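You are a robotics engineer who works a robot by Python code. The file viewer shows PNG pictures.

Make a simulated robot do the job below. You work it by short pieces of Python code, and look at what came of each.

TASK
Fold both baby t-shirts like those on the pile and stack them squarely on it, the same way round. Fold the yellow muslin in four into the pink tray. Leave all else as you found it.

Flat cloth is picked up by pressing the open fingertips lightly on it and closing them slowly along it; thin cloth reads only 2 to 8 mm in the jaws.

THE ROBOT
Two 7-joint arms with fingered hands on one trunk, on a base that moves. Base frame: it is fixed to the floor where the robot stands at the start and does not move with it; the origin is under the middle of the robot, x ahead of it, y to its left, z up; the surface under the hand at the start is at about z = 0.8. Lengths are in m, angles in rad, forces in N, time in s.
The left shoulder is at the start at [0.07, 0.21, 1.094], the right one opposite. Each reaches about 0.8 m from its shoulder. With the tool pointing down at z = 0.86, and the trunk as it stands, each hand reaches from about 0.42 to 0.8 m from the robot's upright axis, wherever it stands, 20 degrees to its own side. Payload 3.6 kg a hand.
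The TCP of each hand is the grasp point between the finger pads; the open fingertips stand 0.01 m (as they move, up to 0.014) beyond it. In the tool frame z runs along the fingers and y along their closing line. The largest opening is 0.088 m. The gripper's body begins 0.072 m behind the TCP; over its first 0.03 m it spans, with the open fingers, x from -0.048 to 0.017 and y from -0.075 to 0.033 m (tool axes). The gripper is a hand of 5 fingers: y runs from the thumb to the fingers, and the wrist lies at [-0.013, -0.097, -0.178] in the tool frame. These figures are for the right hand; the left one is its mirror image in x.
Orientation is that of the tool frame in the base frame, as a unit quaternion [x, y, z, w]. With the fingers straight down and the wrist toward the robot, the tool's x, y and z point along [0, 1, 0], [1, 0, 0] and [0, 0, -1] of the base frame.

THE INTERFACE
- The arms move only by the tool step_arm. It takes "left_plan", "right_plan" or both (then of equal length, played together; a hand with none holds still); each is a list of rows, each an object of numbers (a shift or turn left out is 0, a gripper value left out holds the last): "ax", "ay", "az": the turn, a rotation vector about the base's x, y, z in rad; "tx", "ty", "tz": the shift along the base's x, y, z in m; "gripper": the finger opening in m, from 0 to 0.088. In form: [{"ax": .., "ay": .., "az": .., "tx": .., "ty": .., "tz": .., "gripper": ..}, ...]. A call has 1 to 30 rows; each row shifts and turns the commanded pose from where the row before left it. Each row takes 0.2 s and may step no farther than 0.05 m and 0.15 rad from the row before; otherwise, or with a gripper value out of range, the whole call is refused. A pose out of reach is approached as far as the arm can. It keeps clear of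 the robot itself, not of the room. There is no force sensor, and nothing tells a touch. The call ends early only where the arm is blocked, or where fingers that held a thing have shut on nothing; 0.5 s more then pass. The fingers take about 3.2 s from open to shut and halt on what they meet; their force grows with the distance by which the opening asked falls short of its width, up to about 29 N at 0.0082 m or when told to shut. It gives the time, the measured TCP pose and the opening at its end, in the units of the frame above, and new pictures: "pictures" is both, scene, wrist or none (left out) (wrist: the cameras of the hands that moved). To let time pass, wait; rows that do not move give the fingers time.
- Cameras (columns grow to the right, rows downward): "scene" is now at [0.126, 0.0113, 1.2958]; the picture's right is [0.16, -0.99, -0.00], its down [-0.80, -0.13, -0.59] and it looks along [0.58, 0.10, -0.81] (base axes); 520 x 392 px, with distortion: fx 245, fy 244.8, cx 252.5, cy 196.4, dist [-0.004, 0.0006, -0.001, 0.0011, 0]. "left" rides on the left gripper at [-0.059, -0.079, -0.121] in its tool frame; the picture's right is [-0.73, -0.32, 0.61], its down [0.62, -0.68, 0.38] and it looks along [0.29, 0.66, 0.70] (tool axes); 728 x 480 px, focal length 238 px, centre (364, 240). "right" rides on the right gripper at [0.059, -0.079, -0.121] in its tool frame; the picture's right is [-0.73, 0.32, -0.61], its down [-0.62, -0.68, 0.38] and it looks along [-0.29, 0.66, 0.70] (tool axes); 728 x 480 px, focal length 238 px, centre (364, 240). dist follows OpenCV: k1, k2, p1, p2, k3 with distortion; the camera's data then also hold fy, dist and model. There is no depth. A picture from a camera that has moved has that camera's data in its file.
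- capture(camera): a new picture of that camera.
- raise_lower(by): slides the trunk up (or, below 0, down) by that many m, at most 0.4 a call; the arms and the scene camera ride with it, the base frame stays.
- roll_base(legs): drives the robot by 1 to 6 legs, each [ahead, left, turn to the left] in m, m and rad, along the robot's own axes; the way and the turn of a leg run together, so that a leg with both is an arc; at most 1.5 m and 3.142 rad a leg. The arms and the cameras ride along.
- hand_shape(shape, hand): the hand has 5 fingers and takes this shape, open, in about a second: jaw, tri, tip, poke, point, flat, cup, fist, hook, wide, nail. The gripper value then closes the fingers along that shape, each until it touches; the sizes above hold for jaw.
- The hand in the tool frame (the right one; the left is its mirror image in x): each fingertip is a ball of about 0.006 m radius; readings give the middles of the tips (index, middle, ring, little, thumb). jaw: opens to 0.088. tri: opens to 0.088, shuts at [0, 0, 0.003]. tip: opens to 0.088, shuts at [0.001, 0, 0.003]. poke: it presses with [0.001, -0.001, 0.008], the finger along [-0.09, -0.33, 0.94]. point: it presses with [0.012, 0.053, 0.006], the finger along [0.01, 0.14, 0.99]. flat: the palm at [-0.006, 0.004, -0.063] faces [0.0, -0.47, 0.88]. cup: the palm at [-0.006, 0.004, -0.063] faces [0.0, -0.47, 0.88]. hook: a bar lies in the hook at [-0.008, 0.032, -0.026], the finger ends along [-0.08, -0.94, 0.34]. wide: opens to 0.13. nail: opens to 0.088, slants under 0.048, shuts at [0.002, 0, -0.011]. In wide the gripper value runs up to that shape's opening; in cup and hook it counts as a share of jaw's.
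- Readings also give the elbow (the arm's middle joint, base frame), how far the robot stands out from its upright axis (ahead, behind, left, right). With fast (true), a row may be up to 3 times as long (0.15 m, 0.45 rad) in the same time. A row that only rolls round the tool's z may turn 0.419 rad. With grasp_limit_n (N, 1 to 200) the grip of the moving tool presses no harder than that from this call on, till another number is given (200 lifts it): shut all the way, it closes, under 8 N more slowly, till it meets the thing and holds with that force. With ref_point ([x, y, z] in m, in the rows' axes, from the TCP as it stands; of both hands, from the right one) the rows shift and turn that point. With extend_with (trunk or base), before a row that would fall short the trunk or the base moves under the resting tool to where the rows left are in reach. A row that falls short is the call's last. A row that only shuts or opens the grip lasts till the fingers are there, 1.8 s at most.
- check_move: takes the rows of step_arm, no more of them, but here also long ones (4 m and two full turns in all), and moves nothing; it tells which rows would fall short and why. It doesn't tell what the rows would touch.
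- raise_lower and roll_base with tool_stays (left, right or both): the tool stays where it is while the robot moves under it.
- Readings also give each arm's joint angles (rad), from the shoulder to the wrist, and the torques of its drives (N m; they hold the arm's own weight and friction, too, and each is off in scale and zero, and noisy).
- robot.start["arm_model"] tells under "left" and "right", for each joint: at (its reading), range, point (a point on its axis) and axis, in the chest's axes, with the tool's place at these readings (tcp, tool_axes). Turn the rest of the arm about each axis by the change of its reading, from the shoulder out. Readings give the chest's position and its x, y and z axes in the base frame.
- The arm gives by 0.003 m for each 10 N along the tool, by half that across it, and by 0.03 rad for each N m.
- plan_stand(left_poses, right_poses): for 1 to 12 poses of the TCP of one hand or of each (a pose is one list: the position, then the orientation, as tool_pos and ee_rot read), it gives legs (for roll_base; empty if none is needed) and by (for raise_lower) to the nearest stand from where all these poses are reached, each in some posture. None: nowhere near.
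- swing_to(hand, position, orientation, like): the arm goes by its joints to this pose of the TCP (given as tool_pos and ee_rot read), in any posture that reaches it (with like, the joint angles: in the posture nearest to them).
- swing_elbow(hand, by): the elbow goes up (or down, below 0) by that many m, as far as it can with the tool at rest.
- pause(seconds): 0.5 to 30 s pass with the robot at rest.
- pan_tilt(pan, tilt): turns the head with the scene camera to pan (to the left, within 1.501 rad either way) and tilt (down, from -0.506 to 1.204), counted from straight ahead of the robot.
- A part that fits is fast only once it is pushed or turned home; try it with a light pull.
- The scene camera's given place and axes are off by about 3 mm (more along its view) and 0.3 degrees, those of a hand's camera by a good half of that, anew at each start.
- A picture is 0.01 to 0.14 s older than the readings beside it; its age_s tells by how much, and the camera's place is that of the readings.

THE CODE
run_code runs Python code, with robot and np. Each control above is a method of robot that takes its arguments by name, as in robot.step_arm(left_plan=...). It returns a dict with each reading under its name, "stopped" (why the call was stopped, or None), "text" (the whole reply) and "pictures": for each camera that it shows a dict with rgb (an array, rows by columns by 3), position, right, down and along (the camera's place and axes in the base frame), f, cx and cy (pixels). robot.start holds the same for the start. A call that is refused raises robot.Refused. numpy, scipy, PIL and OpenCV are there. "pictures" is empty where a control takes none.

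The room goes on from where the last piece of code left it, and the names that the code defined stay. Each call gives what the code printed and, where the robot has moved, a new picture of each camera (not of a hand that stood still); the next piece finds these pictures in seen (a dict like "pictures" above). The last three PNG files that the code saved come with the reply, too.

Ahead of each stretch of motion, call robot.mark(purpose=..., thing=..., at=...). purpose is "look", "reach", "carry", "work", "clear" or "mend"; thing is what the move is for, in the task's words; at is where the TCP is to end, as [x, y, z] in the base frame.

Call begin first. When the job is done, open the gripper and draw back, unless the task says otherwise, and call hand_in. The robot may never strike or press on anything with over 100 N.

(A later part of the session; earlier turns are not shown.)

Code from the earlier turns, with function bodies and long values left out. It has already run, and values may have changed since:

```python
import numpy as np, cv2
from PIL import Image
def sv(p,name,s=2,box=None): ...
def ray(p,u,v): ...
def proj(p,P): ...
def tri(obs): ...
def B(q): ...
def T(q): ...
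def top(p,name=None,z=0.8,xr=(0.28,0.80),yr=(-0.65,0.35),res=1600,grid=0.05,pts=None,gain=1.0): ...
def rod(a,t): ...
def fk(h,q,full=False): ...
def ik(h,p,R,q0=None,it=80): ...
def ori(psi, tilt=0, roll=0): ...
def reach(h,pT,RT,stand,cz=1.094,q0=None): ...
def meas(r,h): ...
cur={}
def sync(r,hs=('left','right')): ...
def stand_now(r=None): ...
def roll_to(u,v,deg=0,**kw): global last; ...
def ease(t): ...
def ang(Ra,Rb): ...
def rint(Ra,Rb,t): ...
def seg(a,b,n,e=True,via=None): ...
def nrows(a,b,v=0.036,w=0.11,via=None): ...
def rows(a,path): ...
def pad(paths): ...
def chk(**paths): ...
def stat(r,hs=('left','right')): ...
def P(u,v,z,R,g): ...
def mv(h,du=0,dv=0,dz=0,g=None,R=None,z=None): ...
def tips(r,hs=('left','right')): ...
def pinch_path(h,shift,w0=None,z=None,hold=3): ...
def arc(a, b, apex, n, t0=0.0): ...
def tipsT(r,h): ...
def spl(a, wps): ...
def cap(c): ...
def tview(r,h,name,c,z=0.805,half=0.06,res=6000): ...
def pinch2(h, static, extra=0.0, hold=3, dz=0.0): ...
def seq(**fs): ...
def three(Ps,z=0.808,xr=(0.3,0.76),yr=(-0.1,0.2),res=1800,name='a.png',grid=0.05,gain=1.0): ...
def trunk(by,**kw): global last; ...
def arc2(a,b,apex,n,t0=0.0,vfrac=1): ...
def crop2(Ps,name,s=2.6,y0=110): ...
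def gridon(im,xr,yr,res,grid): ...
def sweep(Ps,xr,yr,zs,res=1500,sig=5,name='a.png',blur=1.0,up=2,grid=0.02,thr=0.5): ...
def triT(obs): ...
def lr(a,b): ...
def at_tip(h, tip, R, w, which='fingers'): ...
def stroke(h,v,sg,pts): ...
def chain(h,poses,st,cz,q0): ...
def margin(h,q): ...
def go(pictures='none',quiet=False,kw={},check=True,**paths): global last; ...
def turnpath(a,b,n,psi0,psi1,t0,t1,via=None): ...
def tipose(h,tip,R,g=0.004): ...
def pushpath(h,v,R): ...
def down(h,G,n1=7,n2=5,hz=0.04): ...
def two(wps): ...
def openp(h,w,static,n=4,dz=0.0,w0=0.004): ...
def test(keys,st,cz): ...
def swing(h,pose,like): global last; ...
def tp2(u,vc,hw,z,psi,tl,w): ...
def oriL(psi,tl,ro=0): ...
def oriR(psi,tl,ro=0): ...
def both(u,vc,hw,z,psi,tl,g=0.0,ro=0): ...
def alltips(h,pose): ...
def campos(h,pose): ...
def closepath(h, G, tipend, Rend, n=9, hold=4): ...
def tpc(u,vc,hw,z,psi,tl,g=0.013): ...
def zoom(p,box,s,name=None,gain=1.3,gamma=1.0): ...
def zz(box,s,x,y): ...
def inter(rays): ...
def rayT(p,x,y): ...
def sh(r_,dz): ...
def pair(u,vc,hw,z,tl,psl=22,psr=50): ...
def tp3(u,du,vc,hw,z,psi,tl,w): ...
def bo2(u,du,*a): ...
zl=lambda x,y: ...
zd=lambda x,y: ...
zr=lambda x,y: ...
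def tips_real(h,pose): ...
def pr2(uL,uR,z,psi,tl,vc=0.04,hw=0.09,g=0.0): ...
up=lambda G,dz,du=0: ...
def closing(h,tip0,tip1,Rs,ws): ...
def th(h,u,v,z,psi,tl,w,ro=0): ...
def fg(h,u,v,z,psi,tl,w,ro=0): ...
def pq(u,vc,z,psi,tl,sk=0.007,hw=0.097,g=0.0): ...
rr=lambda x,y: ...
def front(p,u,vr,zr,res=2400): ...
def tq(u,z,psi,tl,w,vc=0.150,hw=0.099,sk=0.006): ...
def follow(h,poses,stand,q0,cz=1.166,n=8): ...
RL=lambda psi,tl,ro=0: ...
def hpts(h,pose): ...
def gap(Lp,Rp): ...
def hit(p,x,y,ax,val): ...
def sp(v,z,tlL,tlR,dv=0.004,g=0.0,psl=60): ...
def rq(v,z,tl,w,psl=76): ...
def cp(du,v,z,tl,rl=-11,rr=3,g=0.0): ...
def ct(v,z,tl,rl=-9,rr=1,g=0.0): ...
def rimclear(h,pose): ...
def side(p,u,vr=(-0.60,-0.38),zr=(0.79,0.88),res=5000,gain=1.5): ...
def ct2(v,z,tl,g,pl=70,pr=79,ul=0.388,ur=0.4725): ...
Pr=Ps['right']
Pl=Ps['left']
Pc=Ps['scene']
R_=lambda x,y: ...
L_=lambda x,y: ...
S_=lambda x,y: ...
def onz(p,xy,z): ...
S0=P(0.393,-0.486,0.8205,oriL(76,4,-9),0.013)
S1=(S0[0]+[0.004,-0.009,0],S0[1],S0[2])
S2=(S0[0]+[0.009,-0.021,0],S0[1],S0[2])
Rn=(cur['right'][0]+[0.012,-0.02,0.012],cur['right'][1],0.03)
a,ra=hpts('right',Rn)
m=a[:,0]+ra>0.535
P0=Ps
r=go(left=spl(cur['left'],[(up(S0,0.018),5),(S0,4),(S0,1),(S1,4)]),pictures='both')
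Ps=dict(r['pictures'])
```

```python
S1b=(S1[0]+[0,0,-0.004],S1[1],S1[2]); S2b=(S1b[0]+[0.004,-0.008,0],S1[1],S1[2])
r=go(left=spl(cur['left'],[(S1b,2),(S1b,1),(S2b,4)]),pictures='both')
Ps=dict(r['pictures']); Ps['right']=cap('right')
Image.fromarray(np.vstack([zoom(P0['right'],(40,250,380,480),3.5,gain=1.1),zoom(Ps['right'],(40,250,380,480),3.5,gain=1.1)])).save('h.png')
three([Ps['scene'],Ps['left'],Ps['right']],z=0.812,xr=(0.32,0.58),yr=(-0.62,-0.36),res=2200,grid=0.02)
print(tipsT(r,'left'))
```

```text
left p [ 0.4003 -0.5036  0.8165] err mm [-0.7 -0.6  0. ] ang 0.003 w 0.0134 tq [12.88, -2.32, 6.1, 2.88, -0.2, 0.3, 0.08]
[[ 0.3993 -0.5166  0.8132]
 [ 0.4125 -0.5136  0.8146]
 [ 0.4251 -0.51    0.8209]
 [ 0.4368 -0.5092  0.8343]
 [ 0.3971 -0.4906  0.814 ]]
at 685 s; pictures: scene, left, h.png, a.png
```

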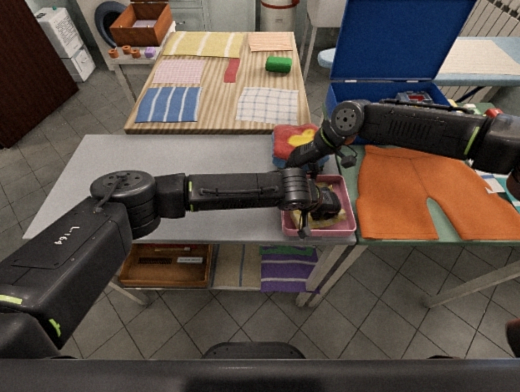

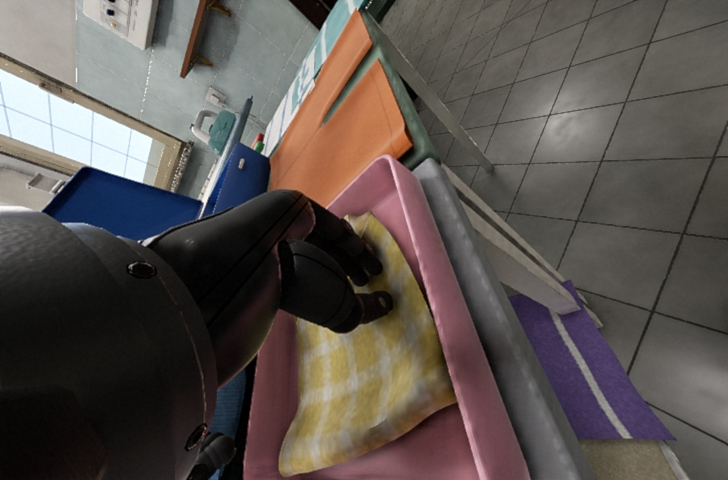

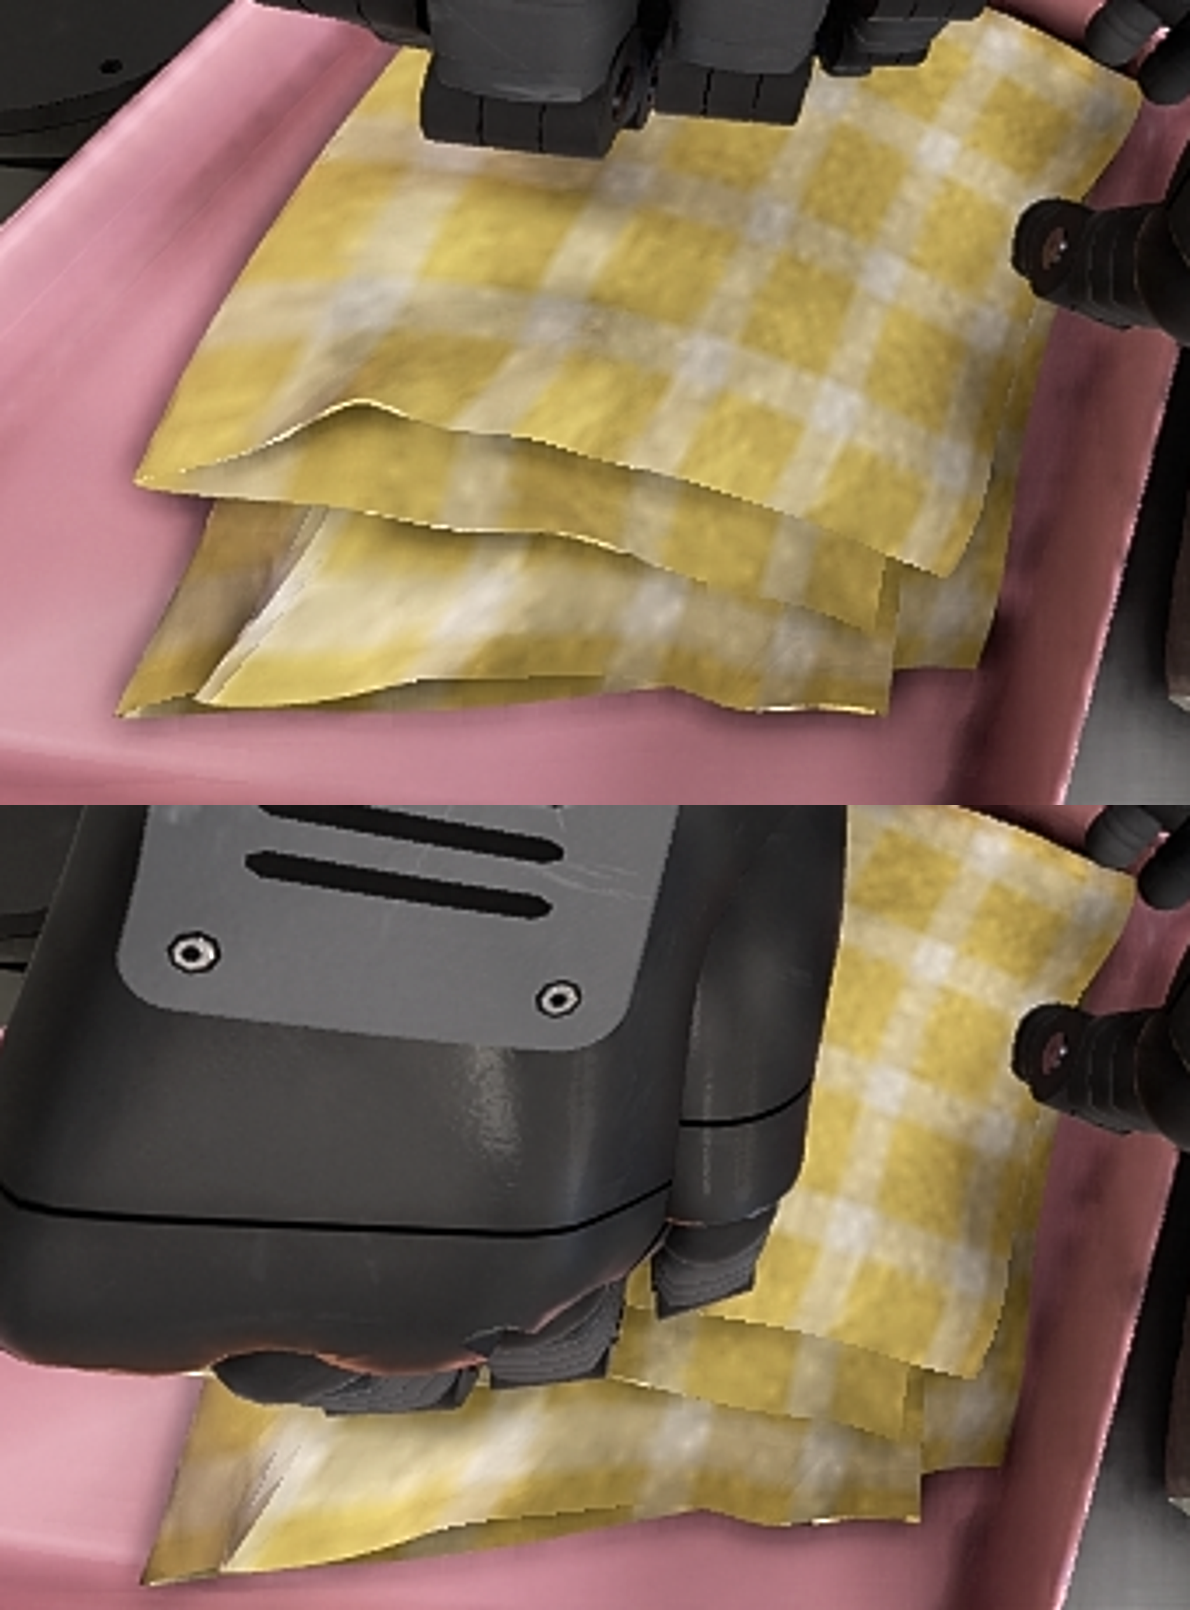

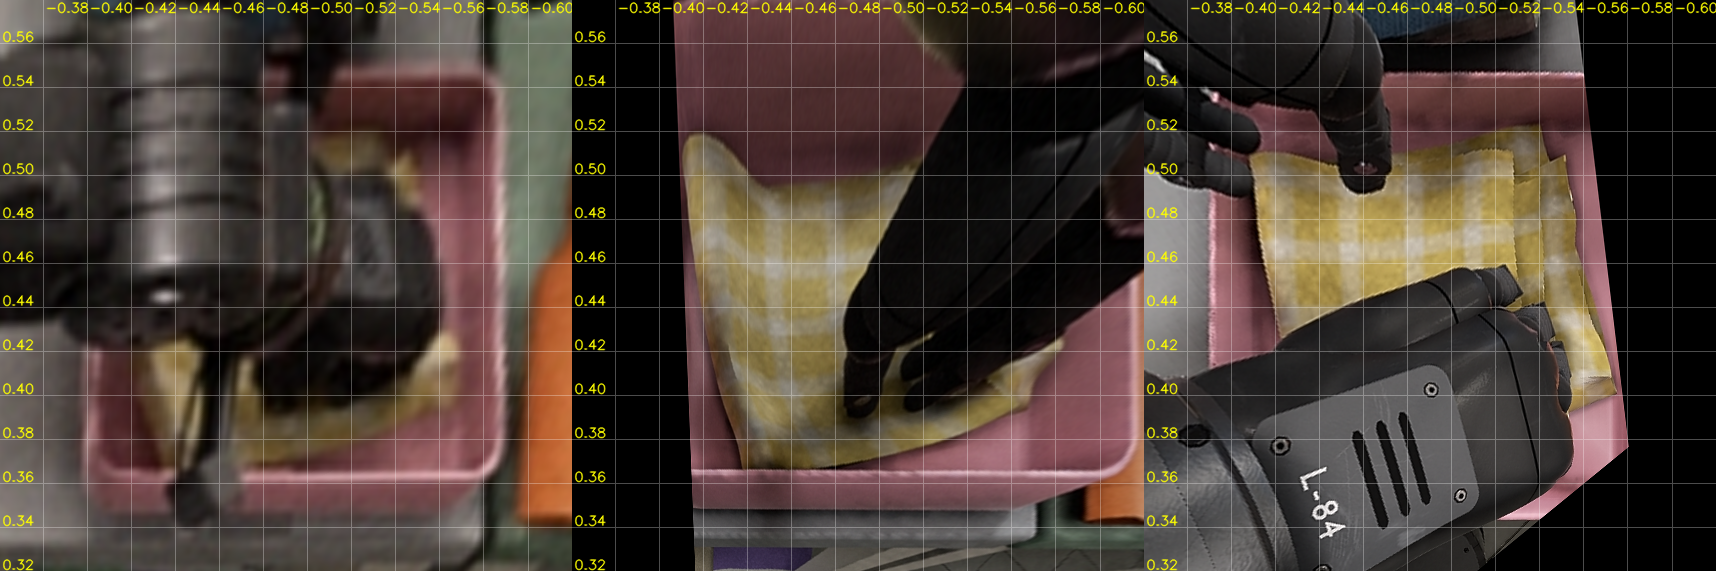

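```python
S3=P(0.394,-0.491,0.8165,oriL(83,4,-9),0.013)
print({k:float(x) for k,x in rimclear('left',S3).items()},gap(S3,cur['right']),tips_real('left',S3))
robot.mark(purpose='work',thing='yellow muslin: square the packet in the pink tray',at=B(S3[0]).tolist())
r=go(left=spl(cur['left'],[(S3,6)]),pictures='both')
Ps=dict(r['pictures']); Ps['right']=cap('right')
Image.fromarray(np.vstack([zoom(P0['right'],(40,250,380,480),3.5,gain=1.1),zoom(Ps['right'],(40,250,380,480),3.5,gain=1.1)])).save('h.png')
three([Ps['scene'],Ps['left'],Ps['right']],z=0.812,xr=(0.32,0.58),yr=(-0.62,-0.36),res=2200,grid=0.02)
```

```text
{'L': 0.0385, 'R': 0.0449, 'N': 0.0146, 'F': 0.0879, 'floor': 0.0017} (np.float64(0.0268), [0.413, -0.497, 0.911], [0.468, -0.48, 0.916]) [[ 0.3917 -0.5034  0.8124]
 [ 0.4045 -0.5019  0.8163]
 [ 0.4178 -0.501   0.8213]
 [ 0.4296 -0.4991  0.8332]
 [ 0.3937 -0.4782  0.8126]]
left p [ 0.3936 -0.4917  0.8167] err mm [-0.4 -0.7  0.2] ang 0.003 w 0.0134 tq [13.47, -1.64, 5.68, 2.19, -0.06, 0.47, 0.05]
at 687 s; pictures: scene, left, h.png, a.png
```

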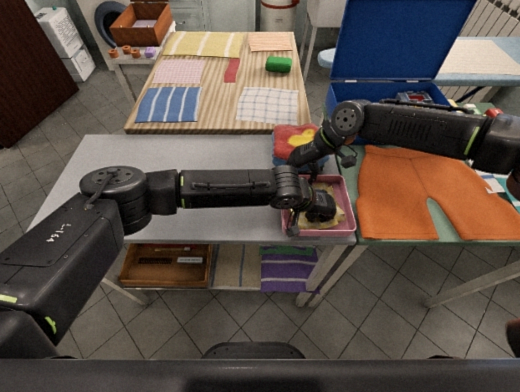

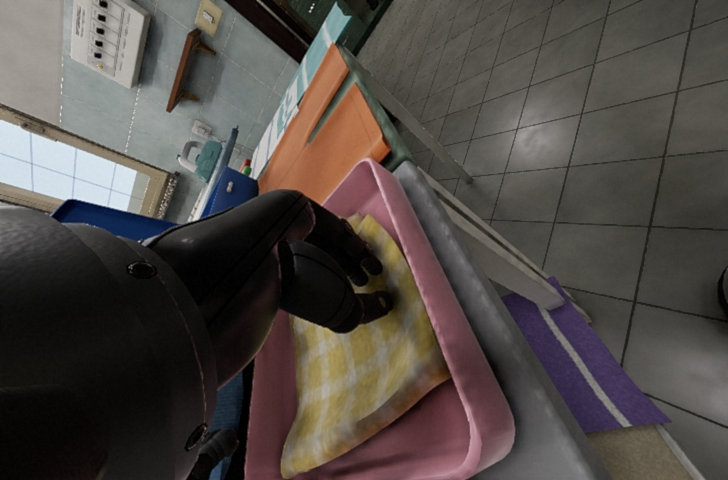

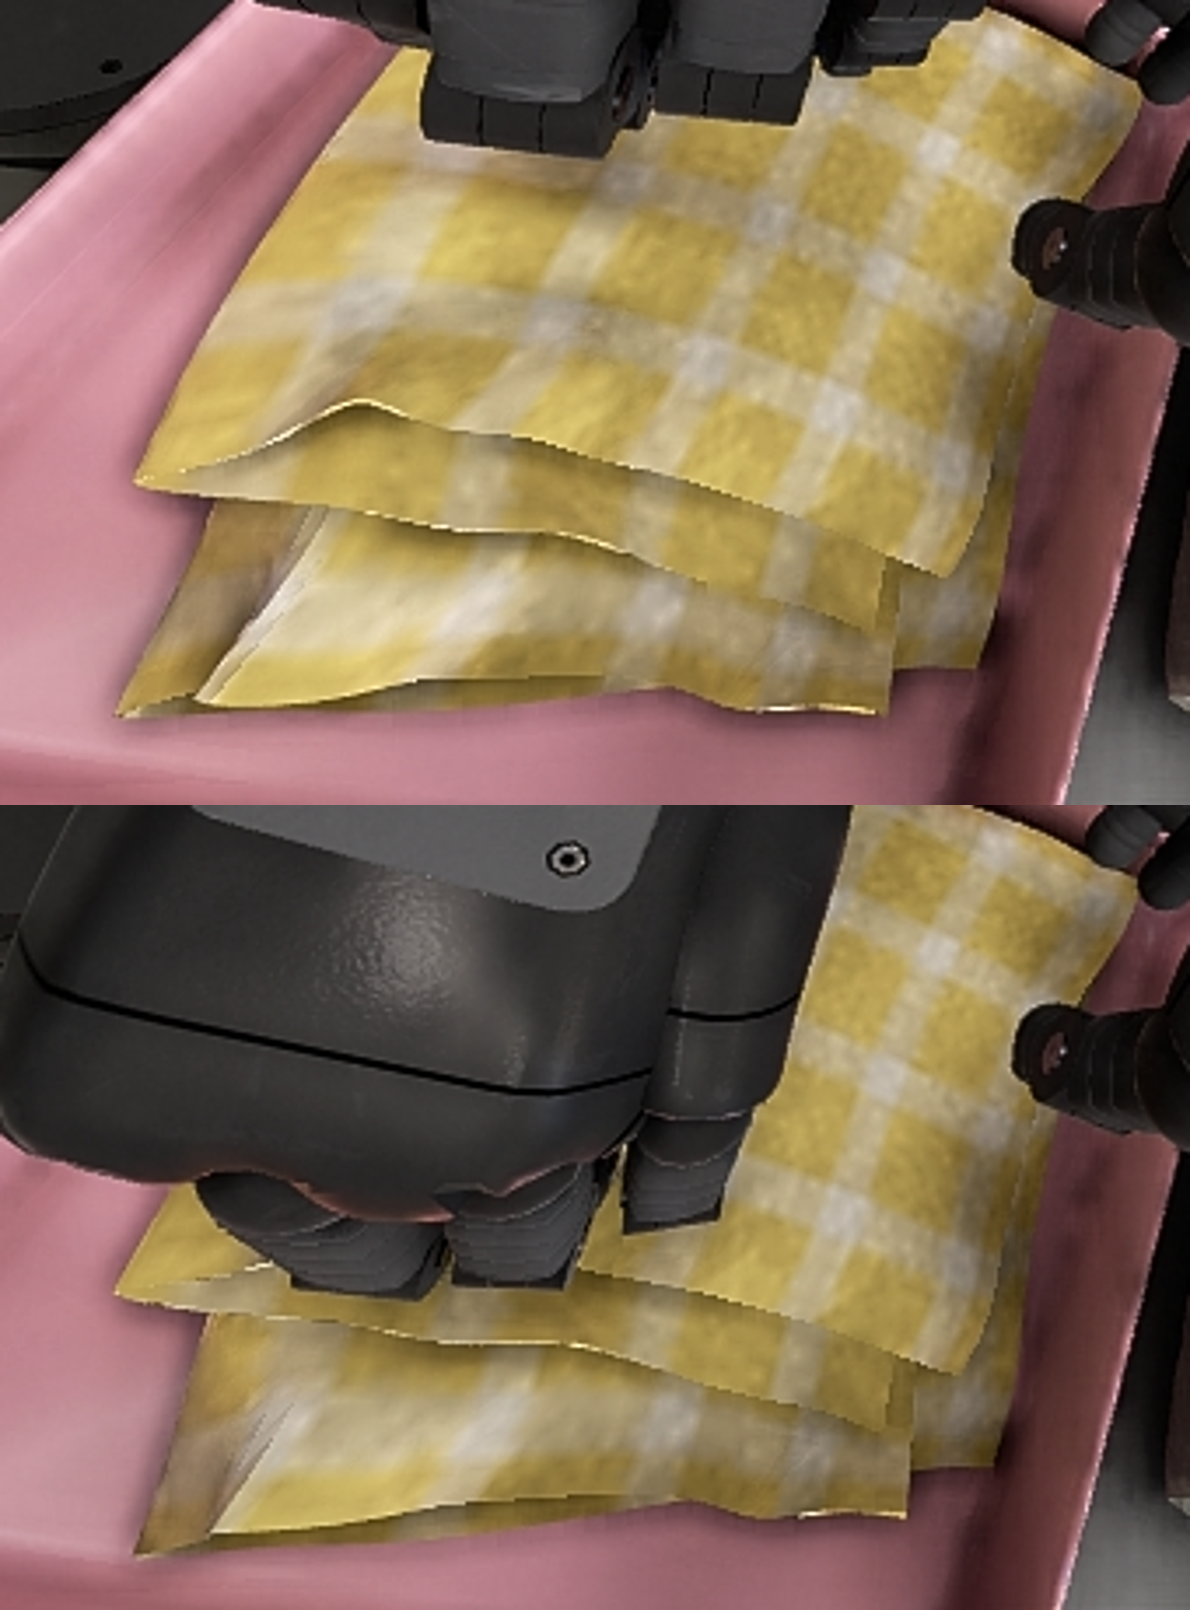

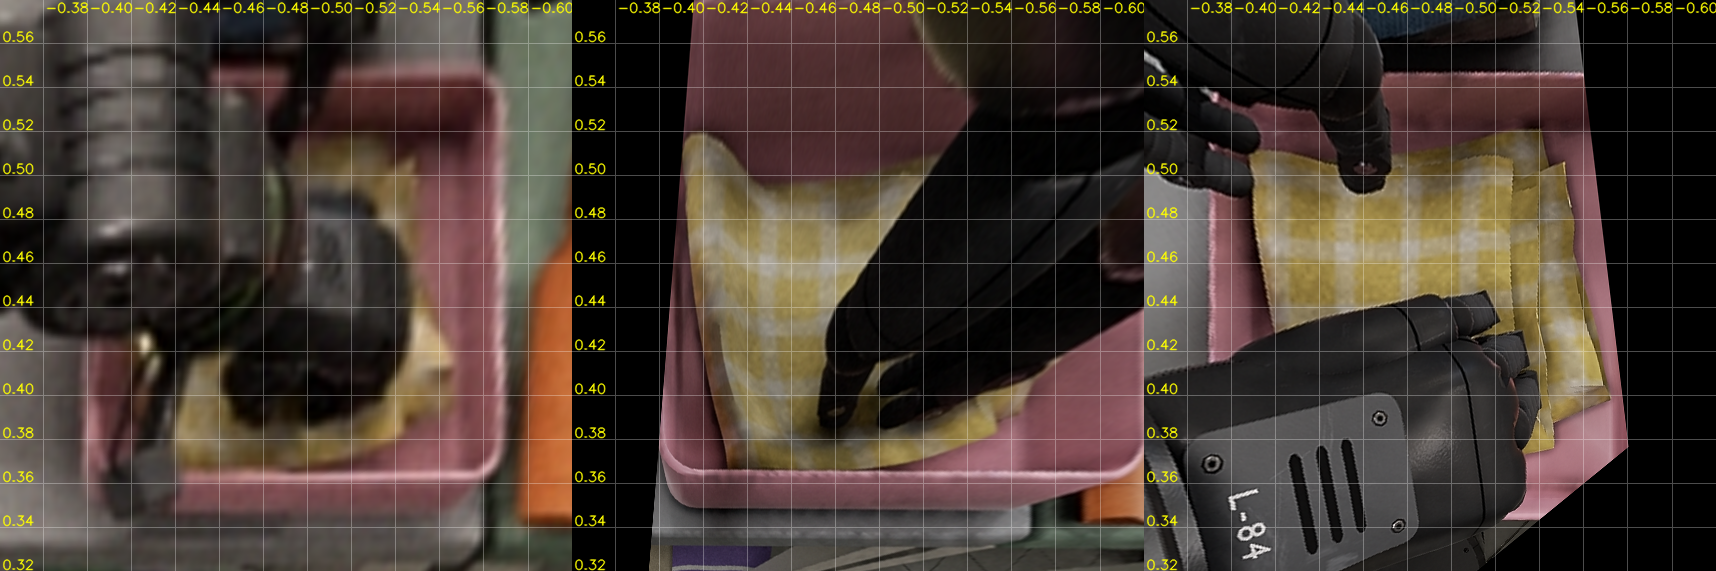

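```python
L1=P(0.392,-0.485,0.868,oriL(80,5,-9),0.013)
L2=P(0.36,-0.37,0.92,oriL(62,10,-5),0.06)
L3=P(0.33,-0.25,0.94,oriL(45,12,0),0.088)
path=spl(cur['left'],[(L1,4),(L2,6),(L3,6)])
print(min(gap(p,cur['right'])[0] for p in path), min(min(v for k,v in rimclear('left',p).items() if k!='floor') for p in path))
robot.mark(purpose='clear',thing='yellow muslin in the pink tray',at=B(L3[0]).tolist())
r=go(left=path,pictures='both')
Ps=dict(r['pictures']); Ps['right']=cap('right')
Image.fromarray(np.vstack([zoom(P0['right'],(40,170,400,480),3,gain=1.1),zoom(Ps['right'],(40,170,400,480),3,gain=1.1)])).save('h.png')
three([Ps['scene'],Ps['left'],Ps['right']],z=0.812,xr=(0.32,0.58),yr=(-0.62,-0.36),res=2200,grid=0.02)
```

```text
0.0148 0.0218
left p [ 0.329  -0.2513  0.9402] err mm [-1.  -1.3  0.2] ang 0.005 w 0.088 tq [7.97, 2.04, 4.74, 1.89, -0.42, 0.26, 0.11]
at 692 s; pictures: scene, left, h.png, a.png
```

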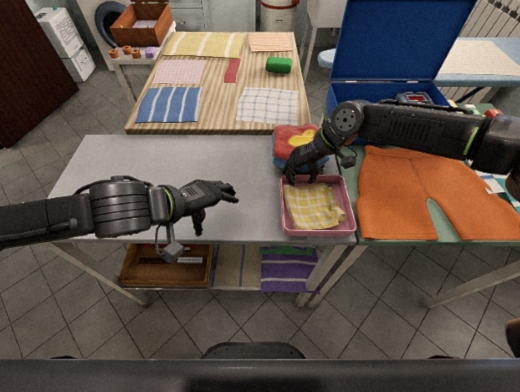

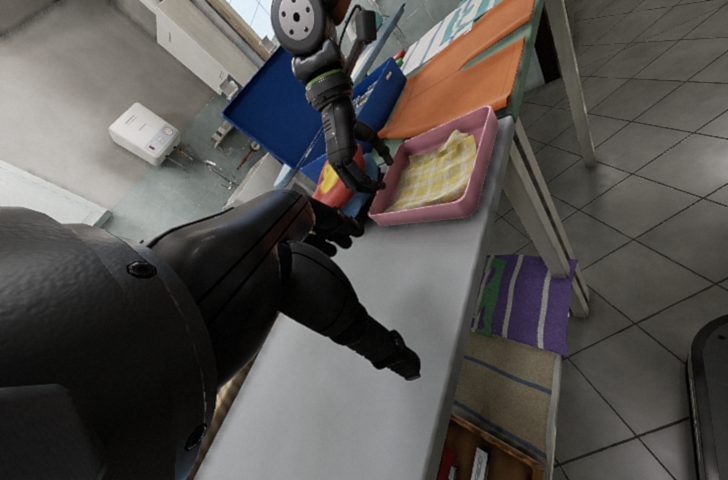

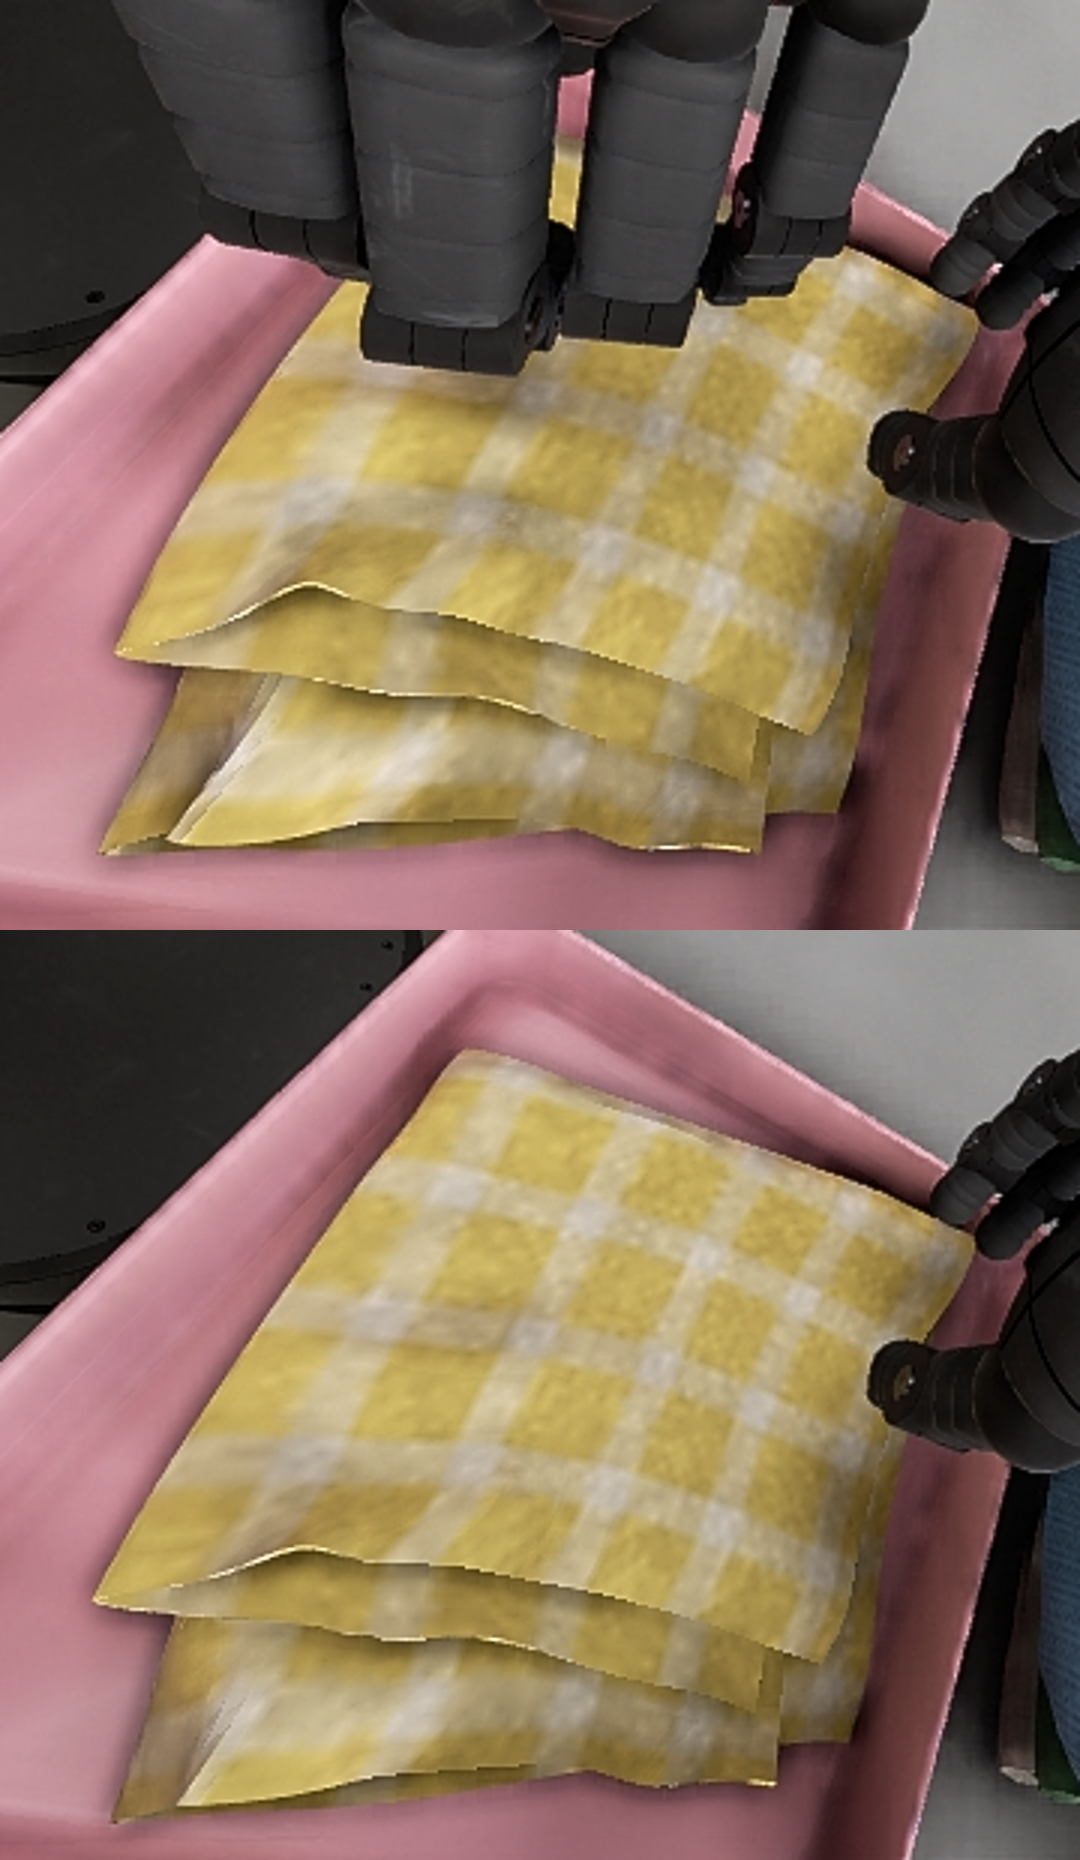

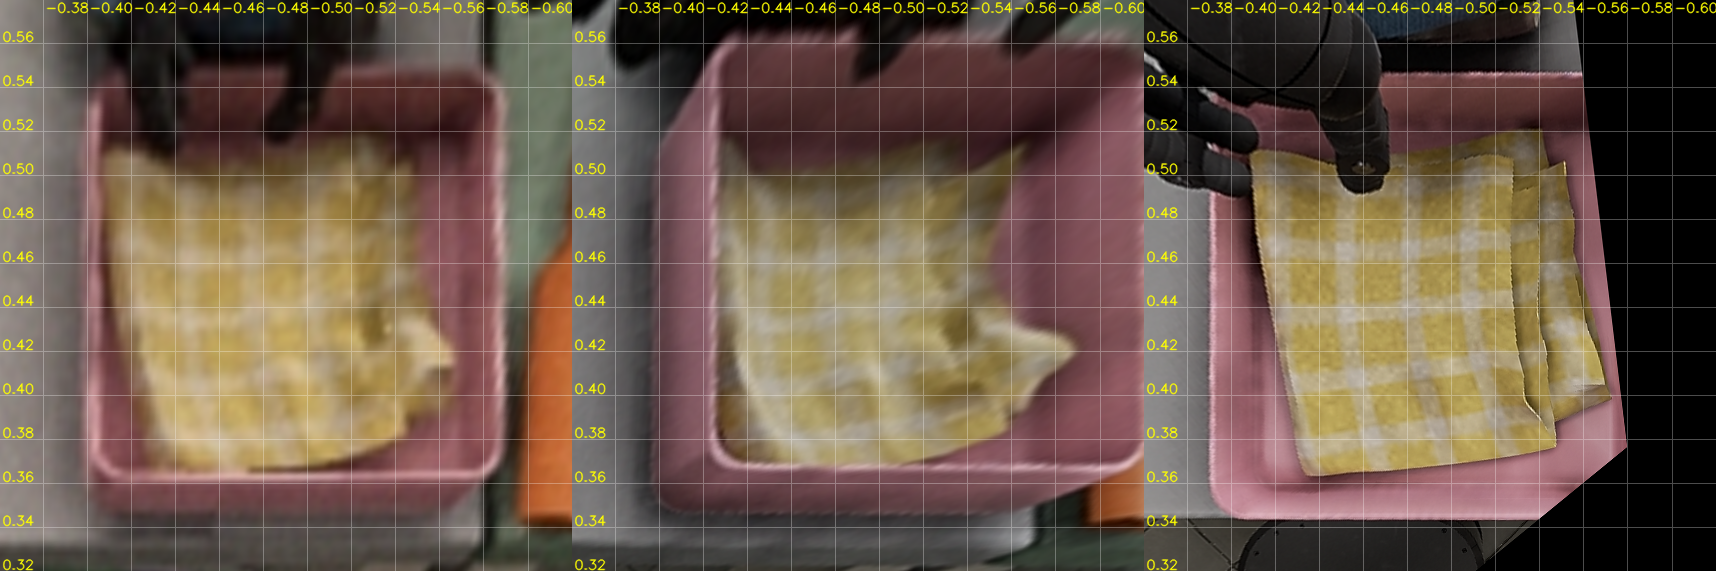

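```python
Pr=Ps['right'];Pl=Ps['left'];Pc=Ps['scene']
zoom(Pr,(50,340,210,480),7,'z1.png',gain=1.1)
for z in (0.807,0.812,0.817):
    print(z,'upper corner',onz(Pr,(40+94/3-.5,170+(1603-930)/3-.5),z),'lower corner',onz(Pr,(40+112/3-.5,170+(1822-930)/3-.5),z),'lower edge',onz(Pr,(40+173/3-.5,170+(1618-930)/3-.5),z))
for psi in (80,90):
  for tl in (8,11):
    for (u,v) in ((0.380,-0.539),(0.385,-0.556)):
        G=th('right',u,v,0.8115,psi,tl,0.088,0)
        print(psi,tl,v,{k:float(x) for k,x in rimclear('right',G).items()},G[0].round(3),tips_real('right',G)[[0,1,4]].tolist())
```

```text
0.807 upper corner [ 0.3764 -0.5485  0.807 ] lower corner [ 0.3983 -0.5742  0.807 ] lower edge [ 0.3874 -0.5481  0.807 ]
0.812 upper corner [ 0.3773 -0.5474  0.812 ] lower corner [ 0.3987 -0.5724  0.812 ] lower edge [ 0.388 -0.547  0.812]
0.817 upper corner [ 0.3782 -0.5463  0.817 ] lower corner [ 0.399  -0.5707  0.817 ] lower edge [ 0.3886 -0.5459  0.817 ]
80 8 -0.539 {'L': 0.0234, 'R': 0.0148, 'N': 0.0081, 'F': 0.0845, 'floor': -0.0004} [ 0.389 -0.49   0.821] [[0.3928, -0.4407, 0.8231], [0.4059, -0.4428, 0.8249], [0.3808, -0.539, 0.8103]]
80 8 -0.556 {'L': 0.0402, 'R': -0.0001, 'N': 0.0127, 'F': 0.0795, 'floor': -0.0004} [ 0.394 -0.507  0.821] [[0.3978, -0.4577, 0.8231], [0.4109, -0.4598, 0.8249], [0.3858, -0.556, 0.8103]]
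80 11 -0.539 {'L': 0.0253, 'R': 0.0129, 'N': 0.0075, 'F': 0.0849, 'floor': -0.0004} [ 0.389 -0.491  0.823] [[0.3926, -0.4414, 0.8283], [0.4057, -0.4437, 0.8301], [0.3808, -0.5389, 0.8103]]
80 11 -0.556 {'L': 0.0422, 'R': -0.0019, 'N': 0.0122, 'F': 0.0799, 'floor': -0.0004} [ 0.394 -0.508  0.823] [[0.3976, -0.4584, 0.8283], [0.4107, -0.4607, 0.8301], [0.3858, -0.5559, 0.8103]]
90 8 -0.539 {'L': 0.0228, 'R': 0.0142, 'N': 0.0099, 'F': 0.101, 'floor': -0.0004} [ 0.38  -0.489  0.821] [[0.3755, -0.44, 0.8231], [0.3888, -0.4398, 0.8249], [0.3808, -0.5388, 0.8103]]
90 8 -0.556 {'L': 0.0397, 'R': -0.0007, 'N': 0.0145, 'F': 0.096, 'floor': -0.0004} [ 0.385 -0.506  0.821] [[0.3805, -0.457, 0.8231], [0.3938, -0.4568, 0.8249], [0.3858, -0.5558, 0.8103]]
90 11 -0.539 {'L': 0.0247, 'R': 0.0122, 'N': 0.0096, 'F': 0.1011, 'floor': -0.0004} [ 0.38  -0.49   0.823] [[0.3755, -0.4407, 0.8283], [0.3888, -0.4406, 0.8301], [0.3808, -0.5388, 0.8103]]
90 11 -0.556 {'L': 0.0416, 'R': -0.0024, 'N': 0.0143, 'F': 0.0961, 'floor': -0.0004} [ 0.385 -0.507  0.823] [[0.3805, -0.4577, 0.8283], [0.3938, -0.4576, 0.8301], [0.3858, -0.5558, 0.8103]]
at 692 s; pictures: z1.png
```

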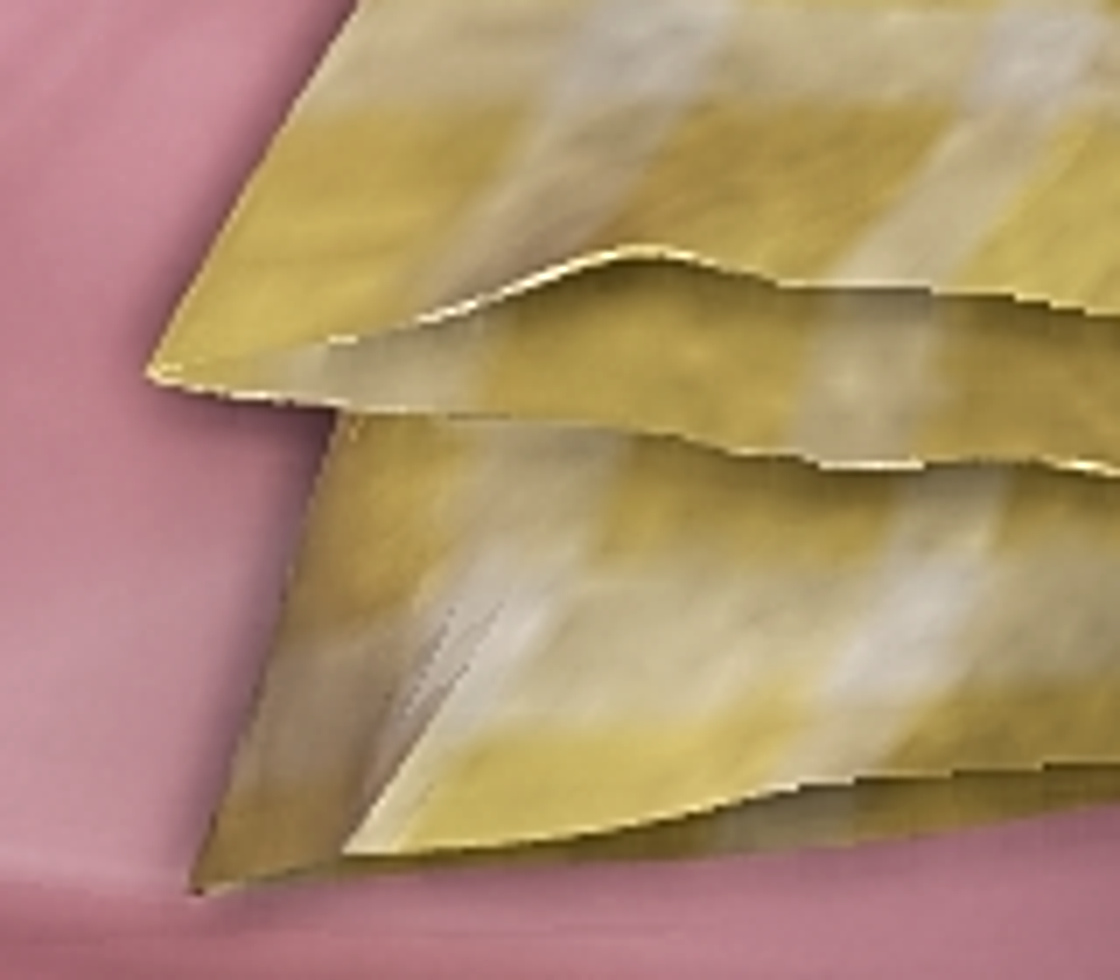

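```python
H0=th('right',0.385,-0.530,0.862,84,6,0.088,0)
H1=th('right',0.378,-0.539,0.824,84,8,0.088,0)
path=spl(cur['right'],[(H0,9),(H1,5)])
print([round(min(v for k,v in rimclear('right',p).items() if k!='floor'),3) for p in path], min(gap(cur['left'],p)[0] for p in path))
print(max((hpts('right',p)[0][:,0]+hpts('right',p)[1])[hpts('right',p)[0][:,2]<0.93].max() for p in path))
robot.mark(purpose='reach',thing='upper corner of the folded yellow muslin',at=B(H1[0]).tolist())
r=go(right=path,pictures='both')
Ps=dict(r['pictures']); Ps['left']=cap('left')
tt=tipsT(r,'right'); print(tt)
three([Ps['scene'],Ps['left'],Ps['right']],z=0.810,xr=(0.32,0.58),yr=(-0.62,-0.36),res=2200,grid=0.02)
top(Ps['right'],'z1.png',z=0.810,xr=(0.34,0.44),yr=(-0.60,-0.48),res=8000,grid=0.01,pts=[tt[4]],gain=1.2)
```

```text
[np.float64(0.021), np.float64(0.022), np.float64(0.024), np.float64(0.025), np.float64(0.026), np.float64(0.028), np.float64(0.03), np.float64(0.031), np.float64(0.03), np.float64(0.026), np.float64(0.021), np.float64(0.017), np.float64(0.015), np.float64(0.013)] 0.1222
0.5157668078038068
right p [ 0.3828 -0.4912  0.833 ] err mm [-0.4 -1.7 -0. ] ang 0.006 w 0.0865 tq [10.86, 1.56, 6.27, 2.09, 0.29, 0.32, 0.08]
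[[ 0.3827 -0.4429  0.8374]
 [ 0.3983 -0.4431  0.837 ]
 [ 0.4113 -0.4446  0.8405]
 [ 0.4232 -0.4498  0.8554]
 [ 0.3774 -0.5419  0.8251]]
at 695 s; pictures: scene, right, a.png, z1.png
```

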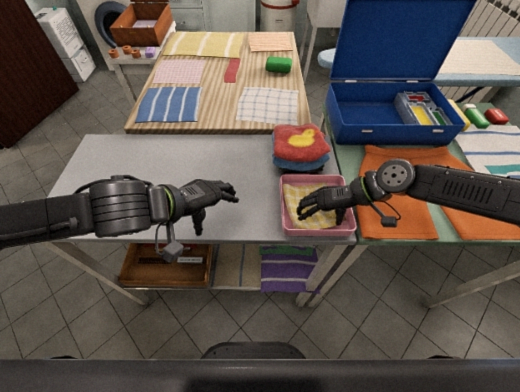

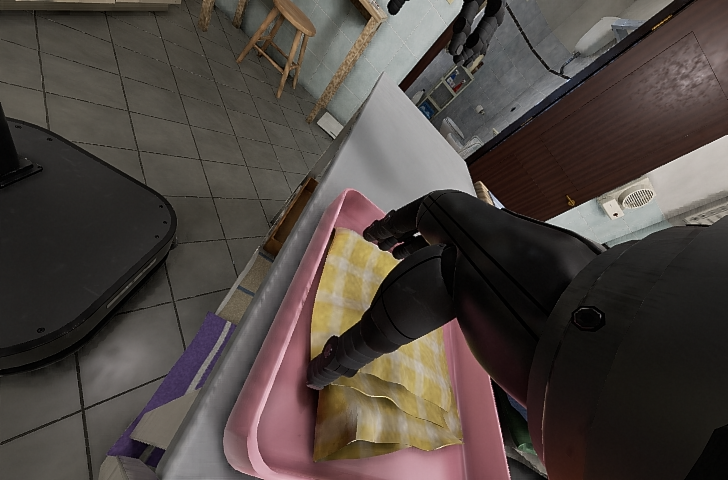

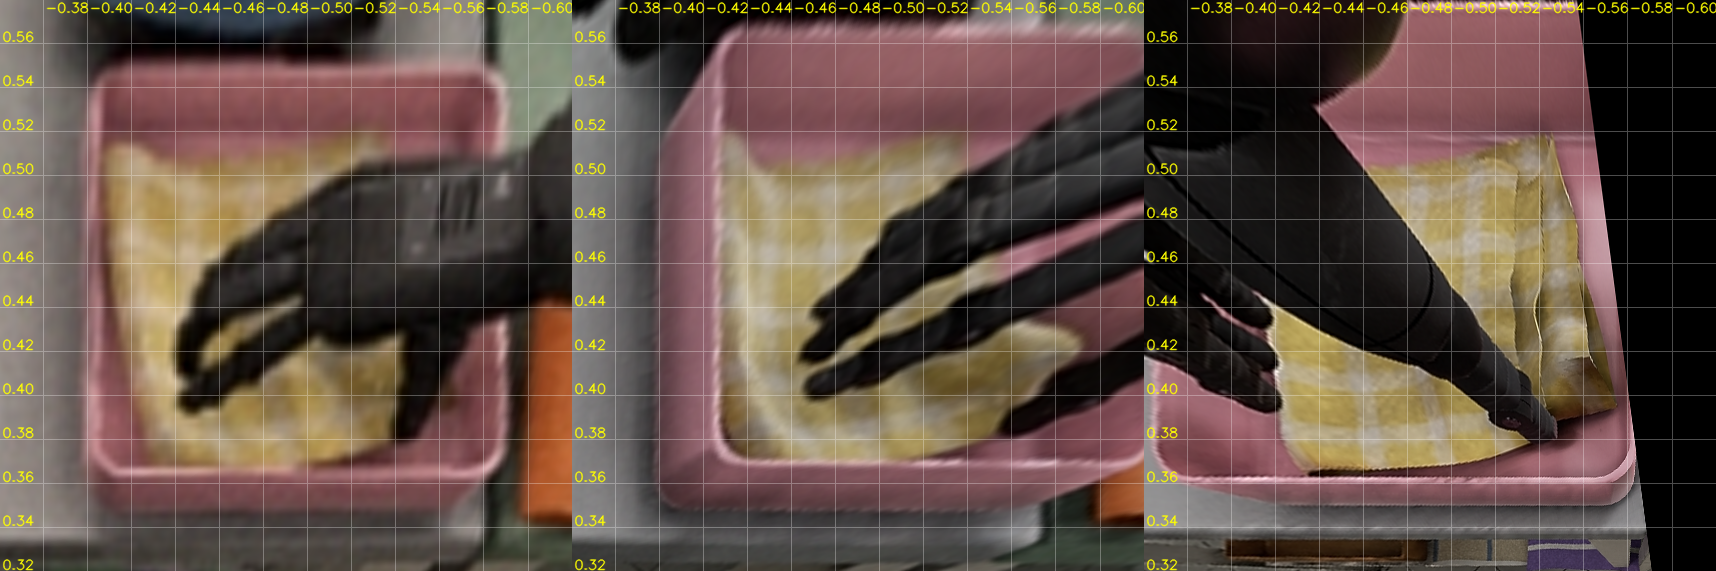

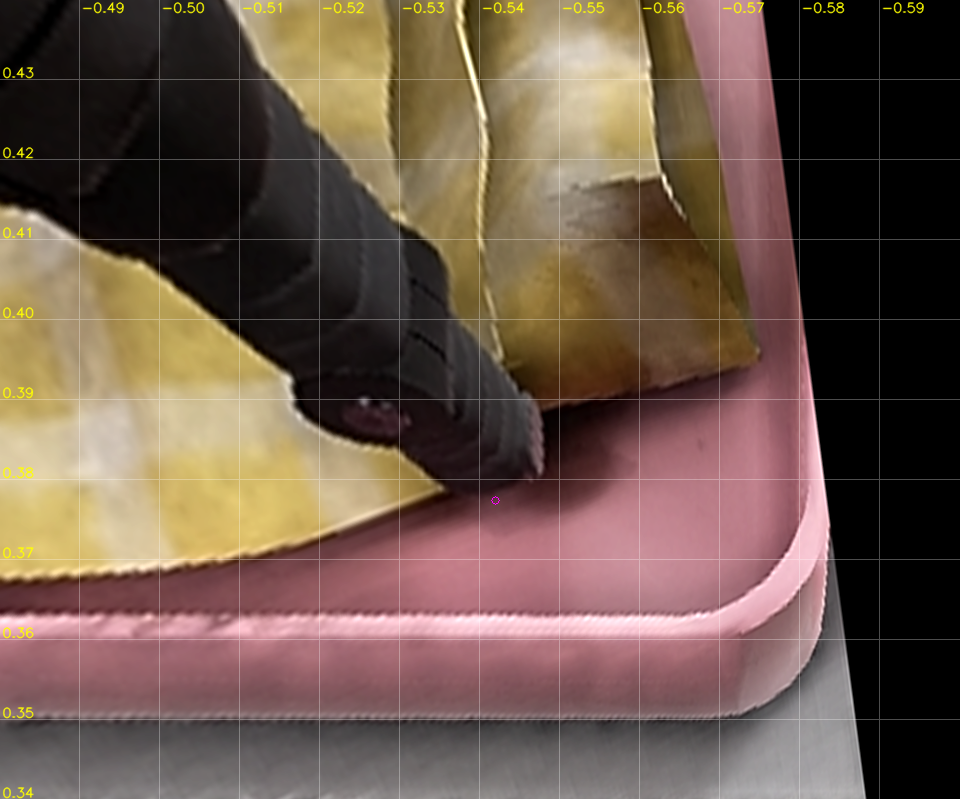

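```python
Pb=Ps
H2=th('right',0.3805,-0.534,0.810,84,8,0.088,0)
H3=th('right',0.386,-0.551,0.810,84,7,0.088,0)
robot.mark(purpose='work',thing='yellow muslin: draw the upper corner onto the lower one',at=B(H3[0]).tolist())
r=go(right=spl(cur['right'],[(H2,4),(H2,1),(H3,6)]),pictures='both')
Ps=dict(r['pictures']); Ps['left']=cap('left')
tt=tipsT(r,'right'); print(tt)
three([Ps['scene'],Ps['left'],Ps['right']],z=0.810,xr=(0.32,0.58),yr=(-0.62,-0.36),res=2200,grid=0.02)
Image.fromarray(np.hstack([top(p['right'],None,z=0.810,xr=(0.34,0.54),yr=(-0.60,-0.48),res=5000,grid=0.01,pts=[tt[4]],gain=1.3) for p in (Pb,Ps)])).save('z1.png')
```

```text
right p [ 0.3905 -0.5029  0.8182] err mm [-0.7 -1.5  0.1] ang 0.006 w 0.0865 tq [10.64, 1.78, 6.77, 2.16, 0.32, 0.25, 0.0]
[[ 0.3904 -0.4545  0.8218]
 [ 0.406  -0.4547  0.8214]
 [ 0.419  -0.4561  0.8249]
 [ 0.431  -0.4611  0.8399]
 [ 0.3851 -0.5537  0.8111]]
at 697 s; pictures: scene, right, a.png, z1.png
```

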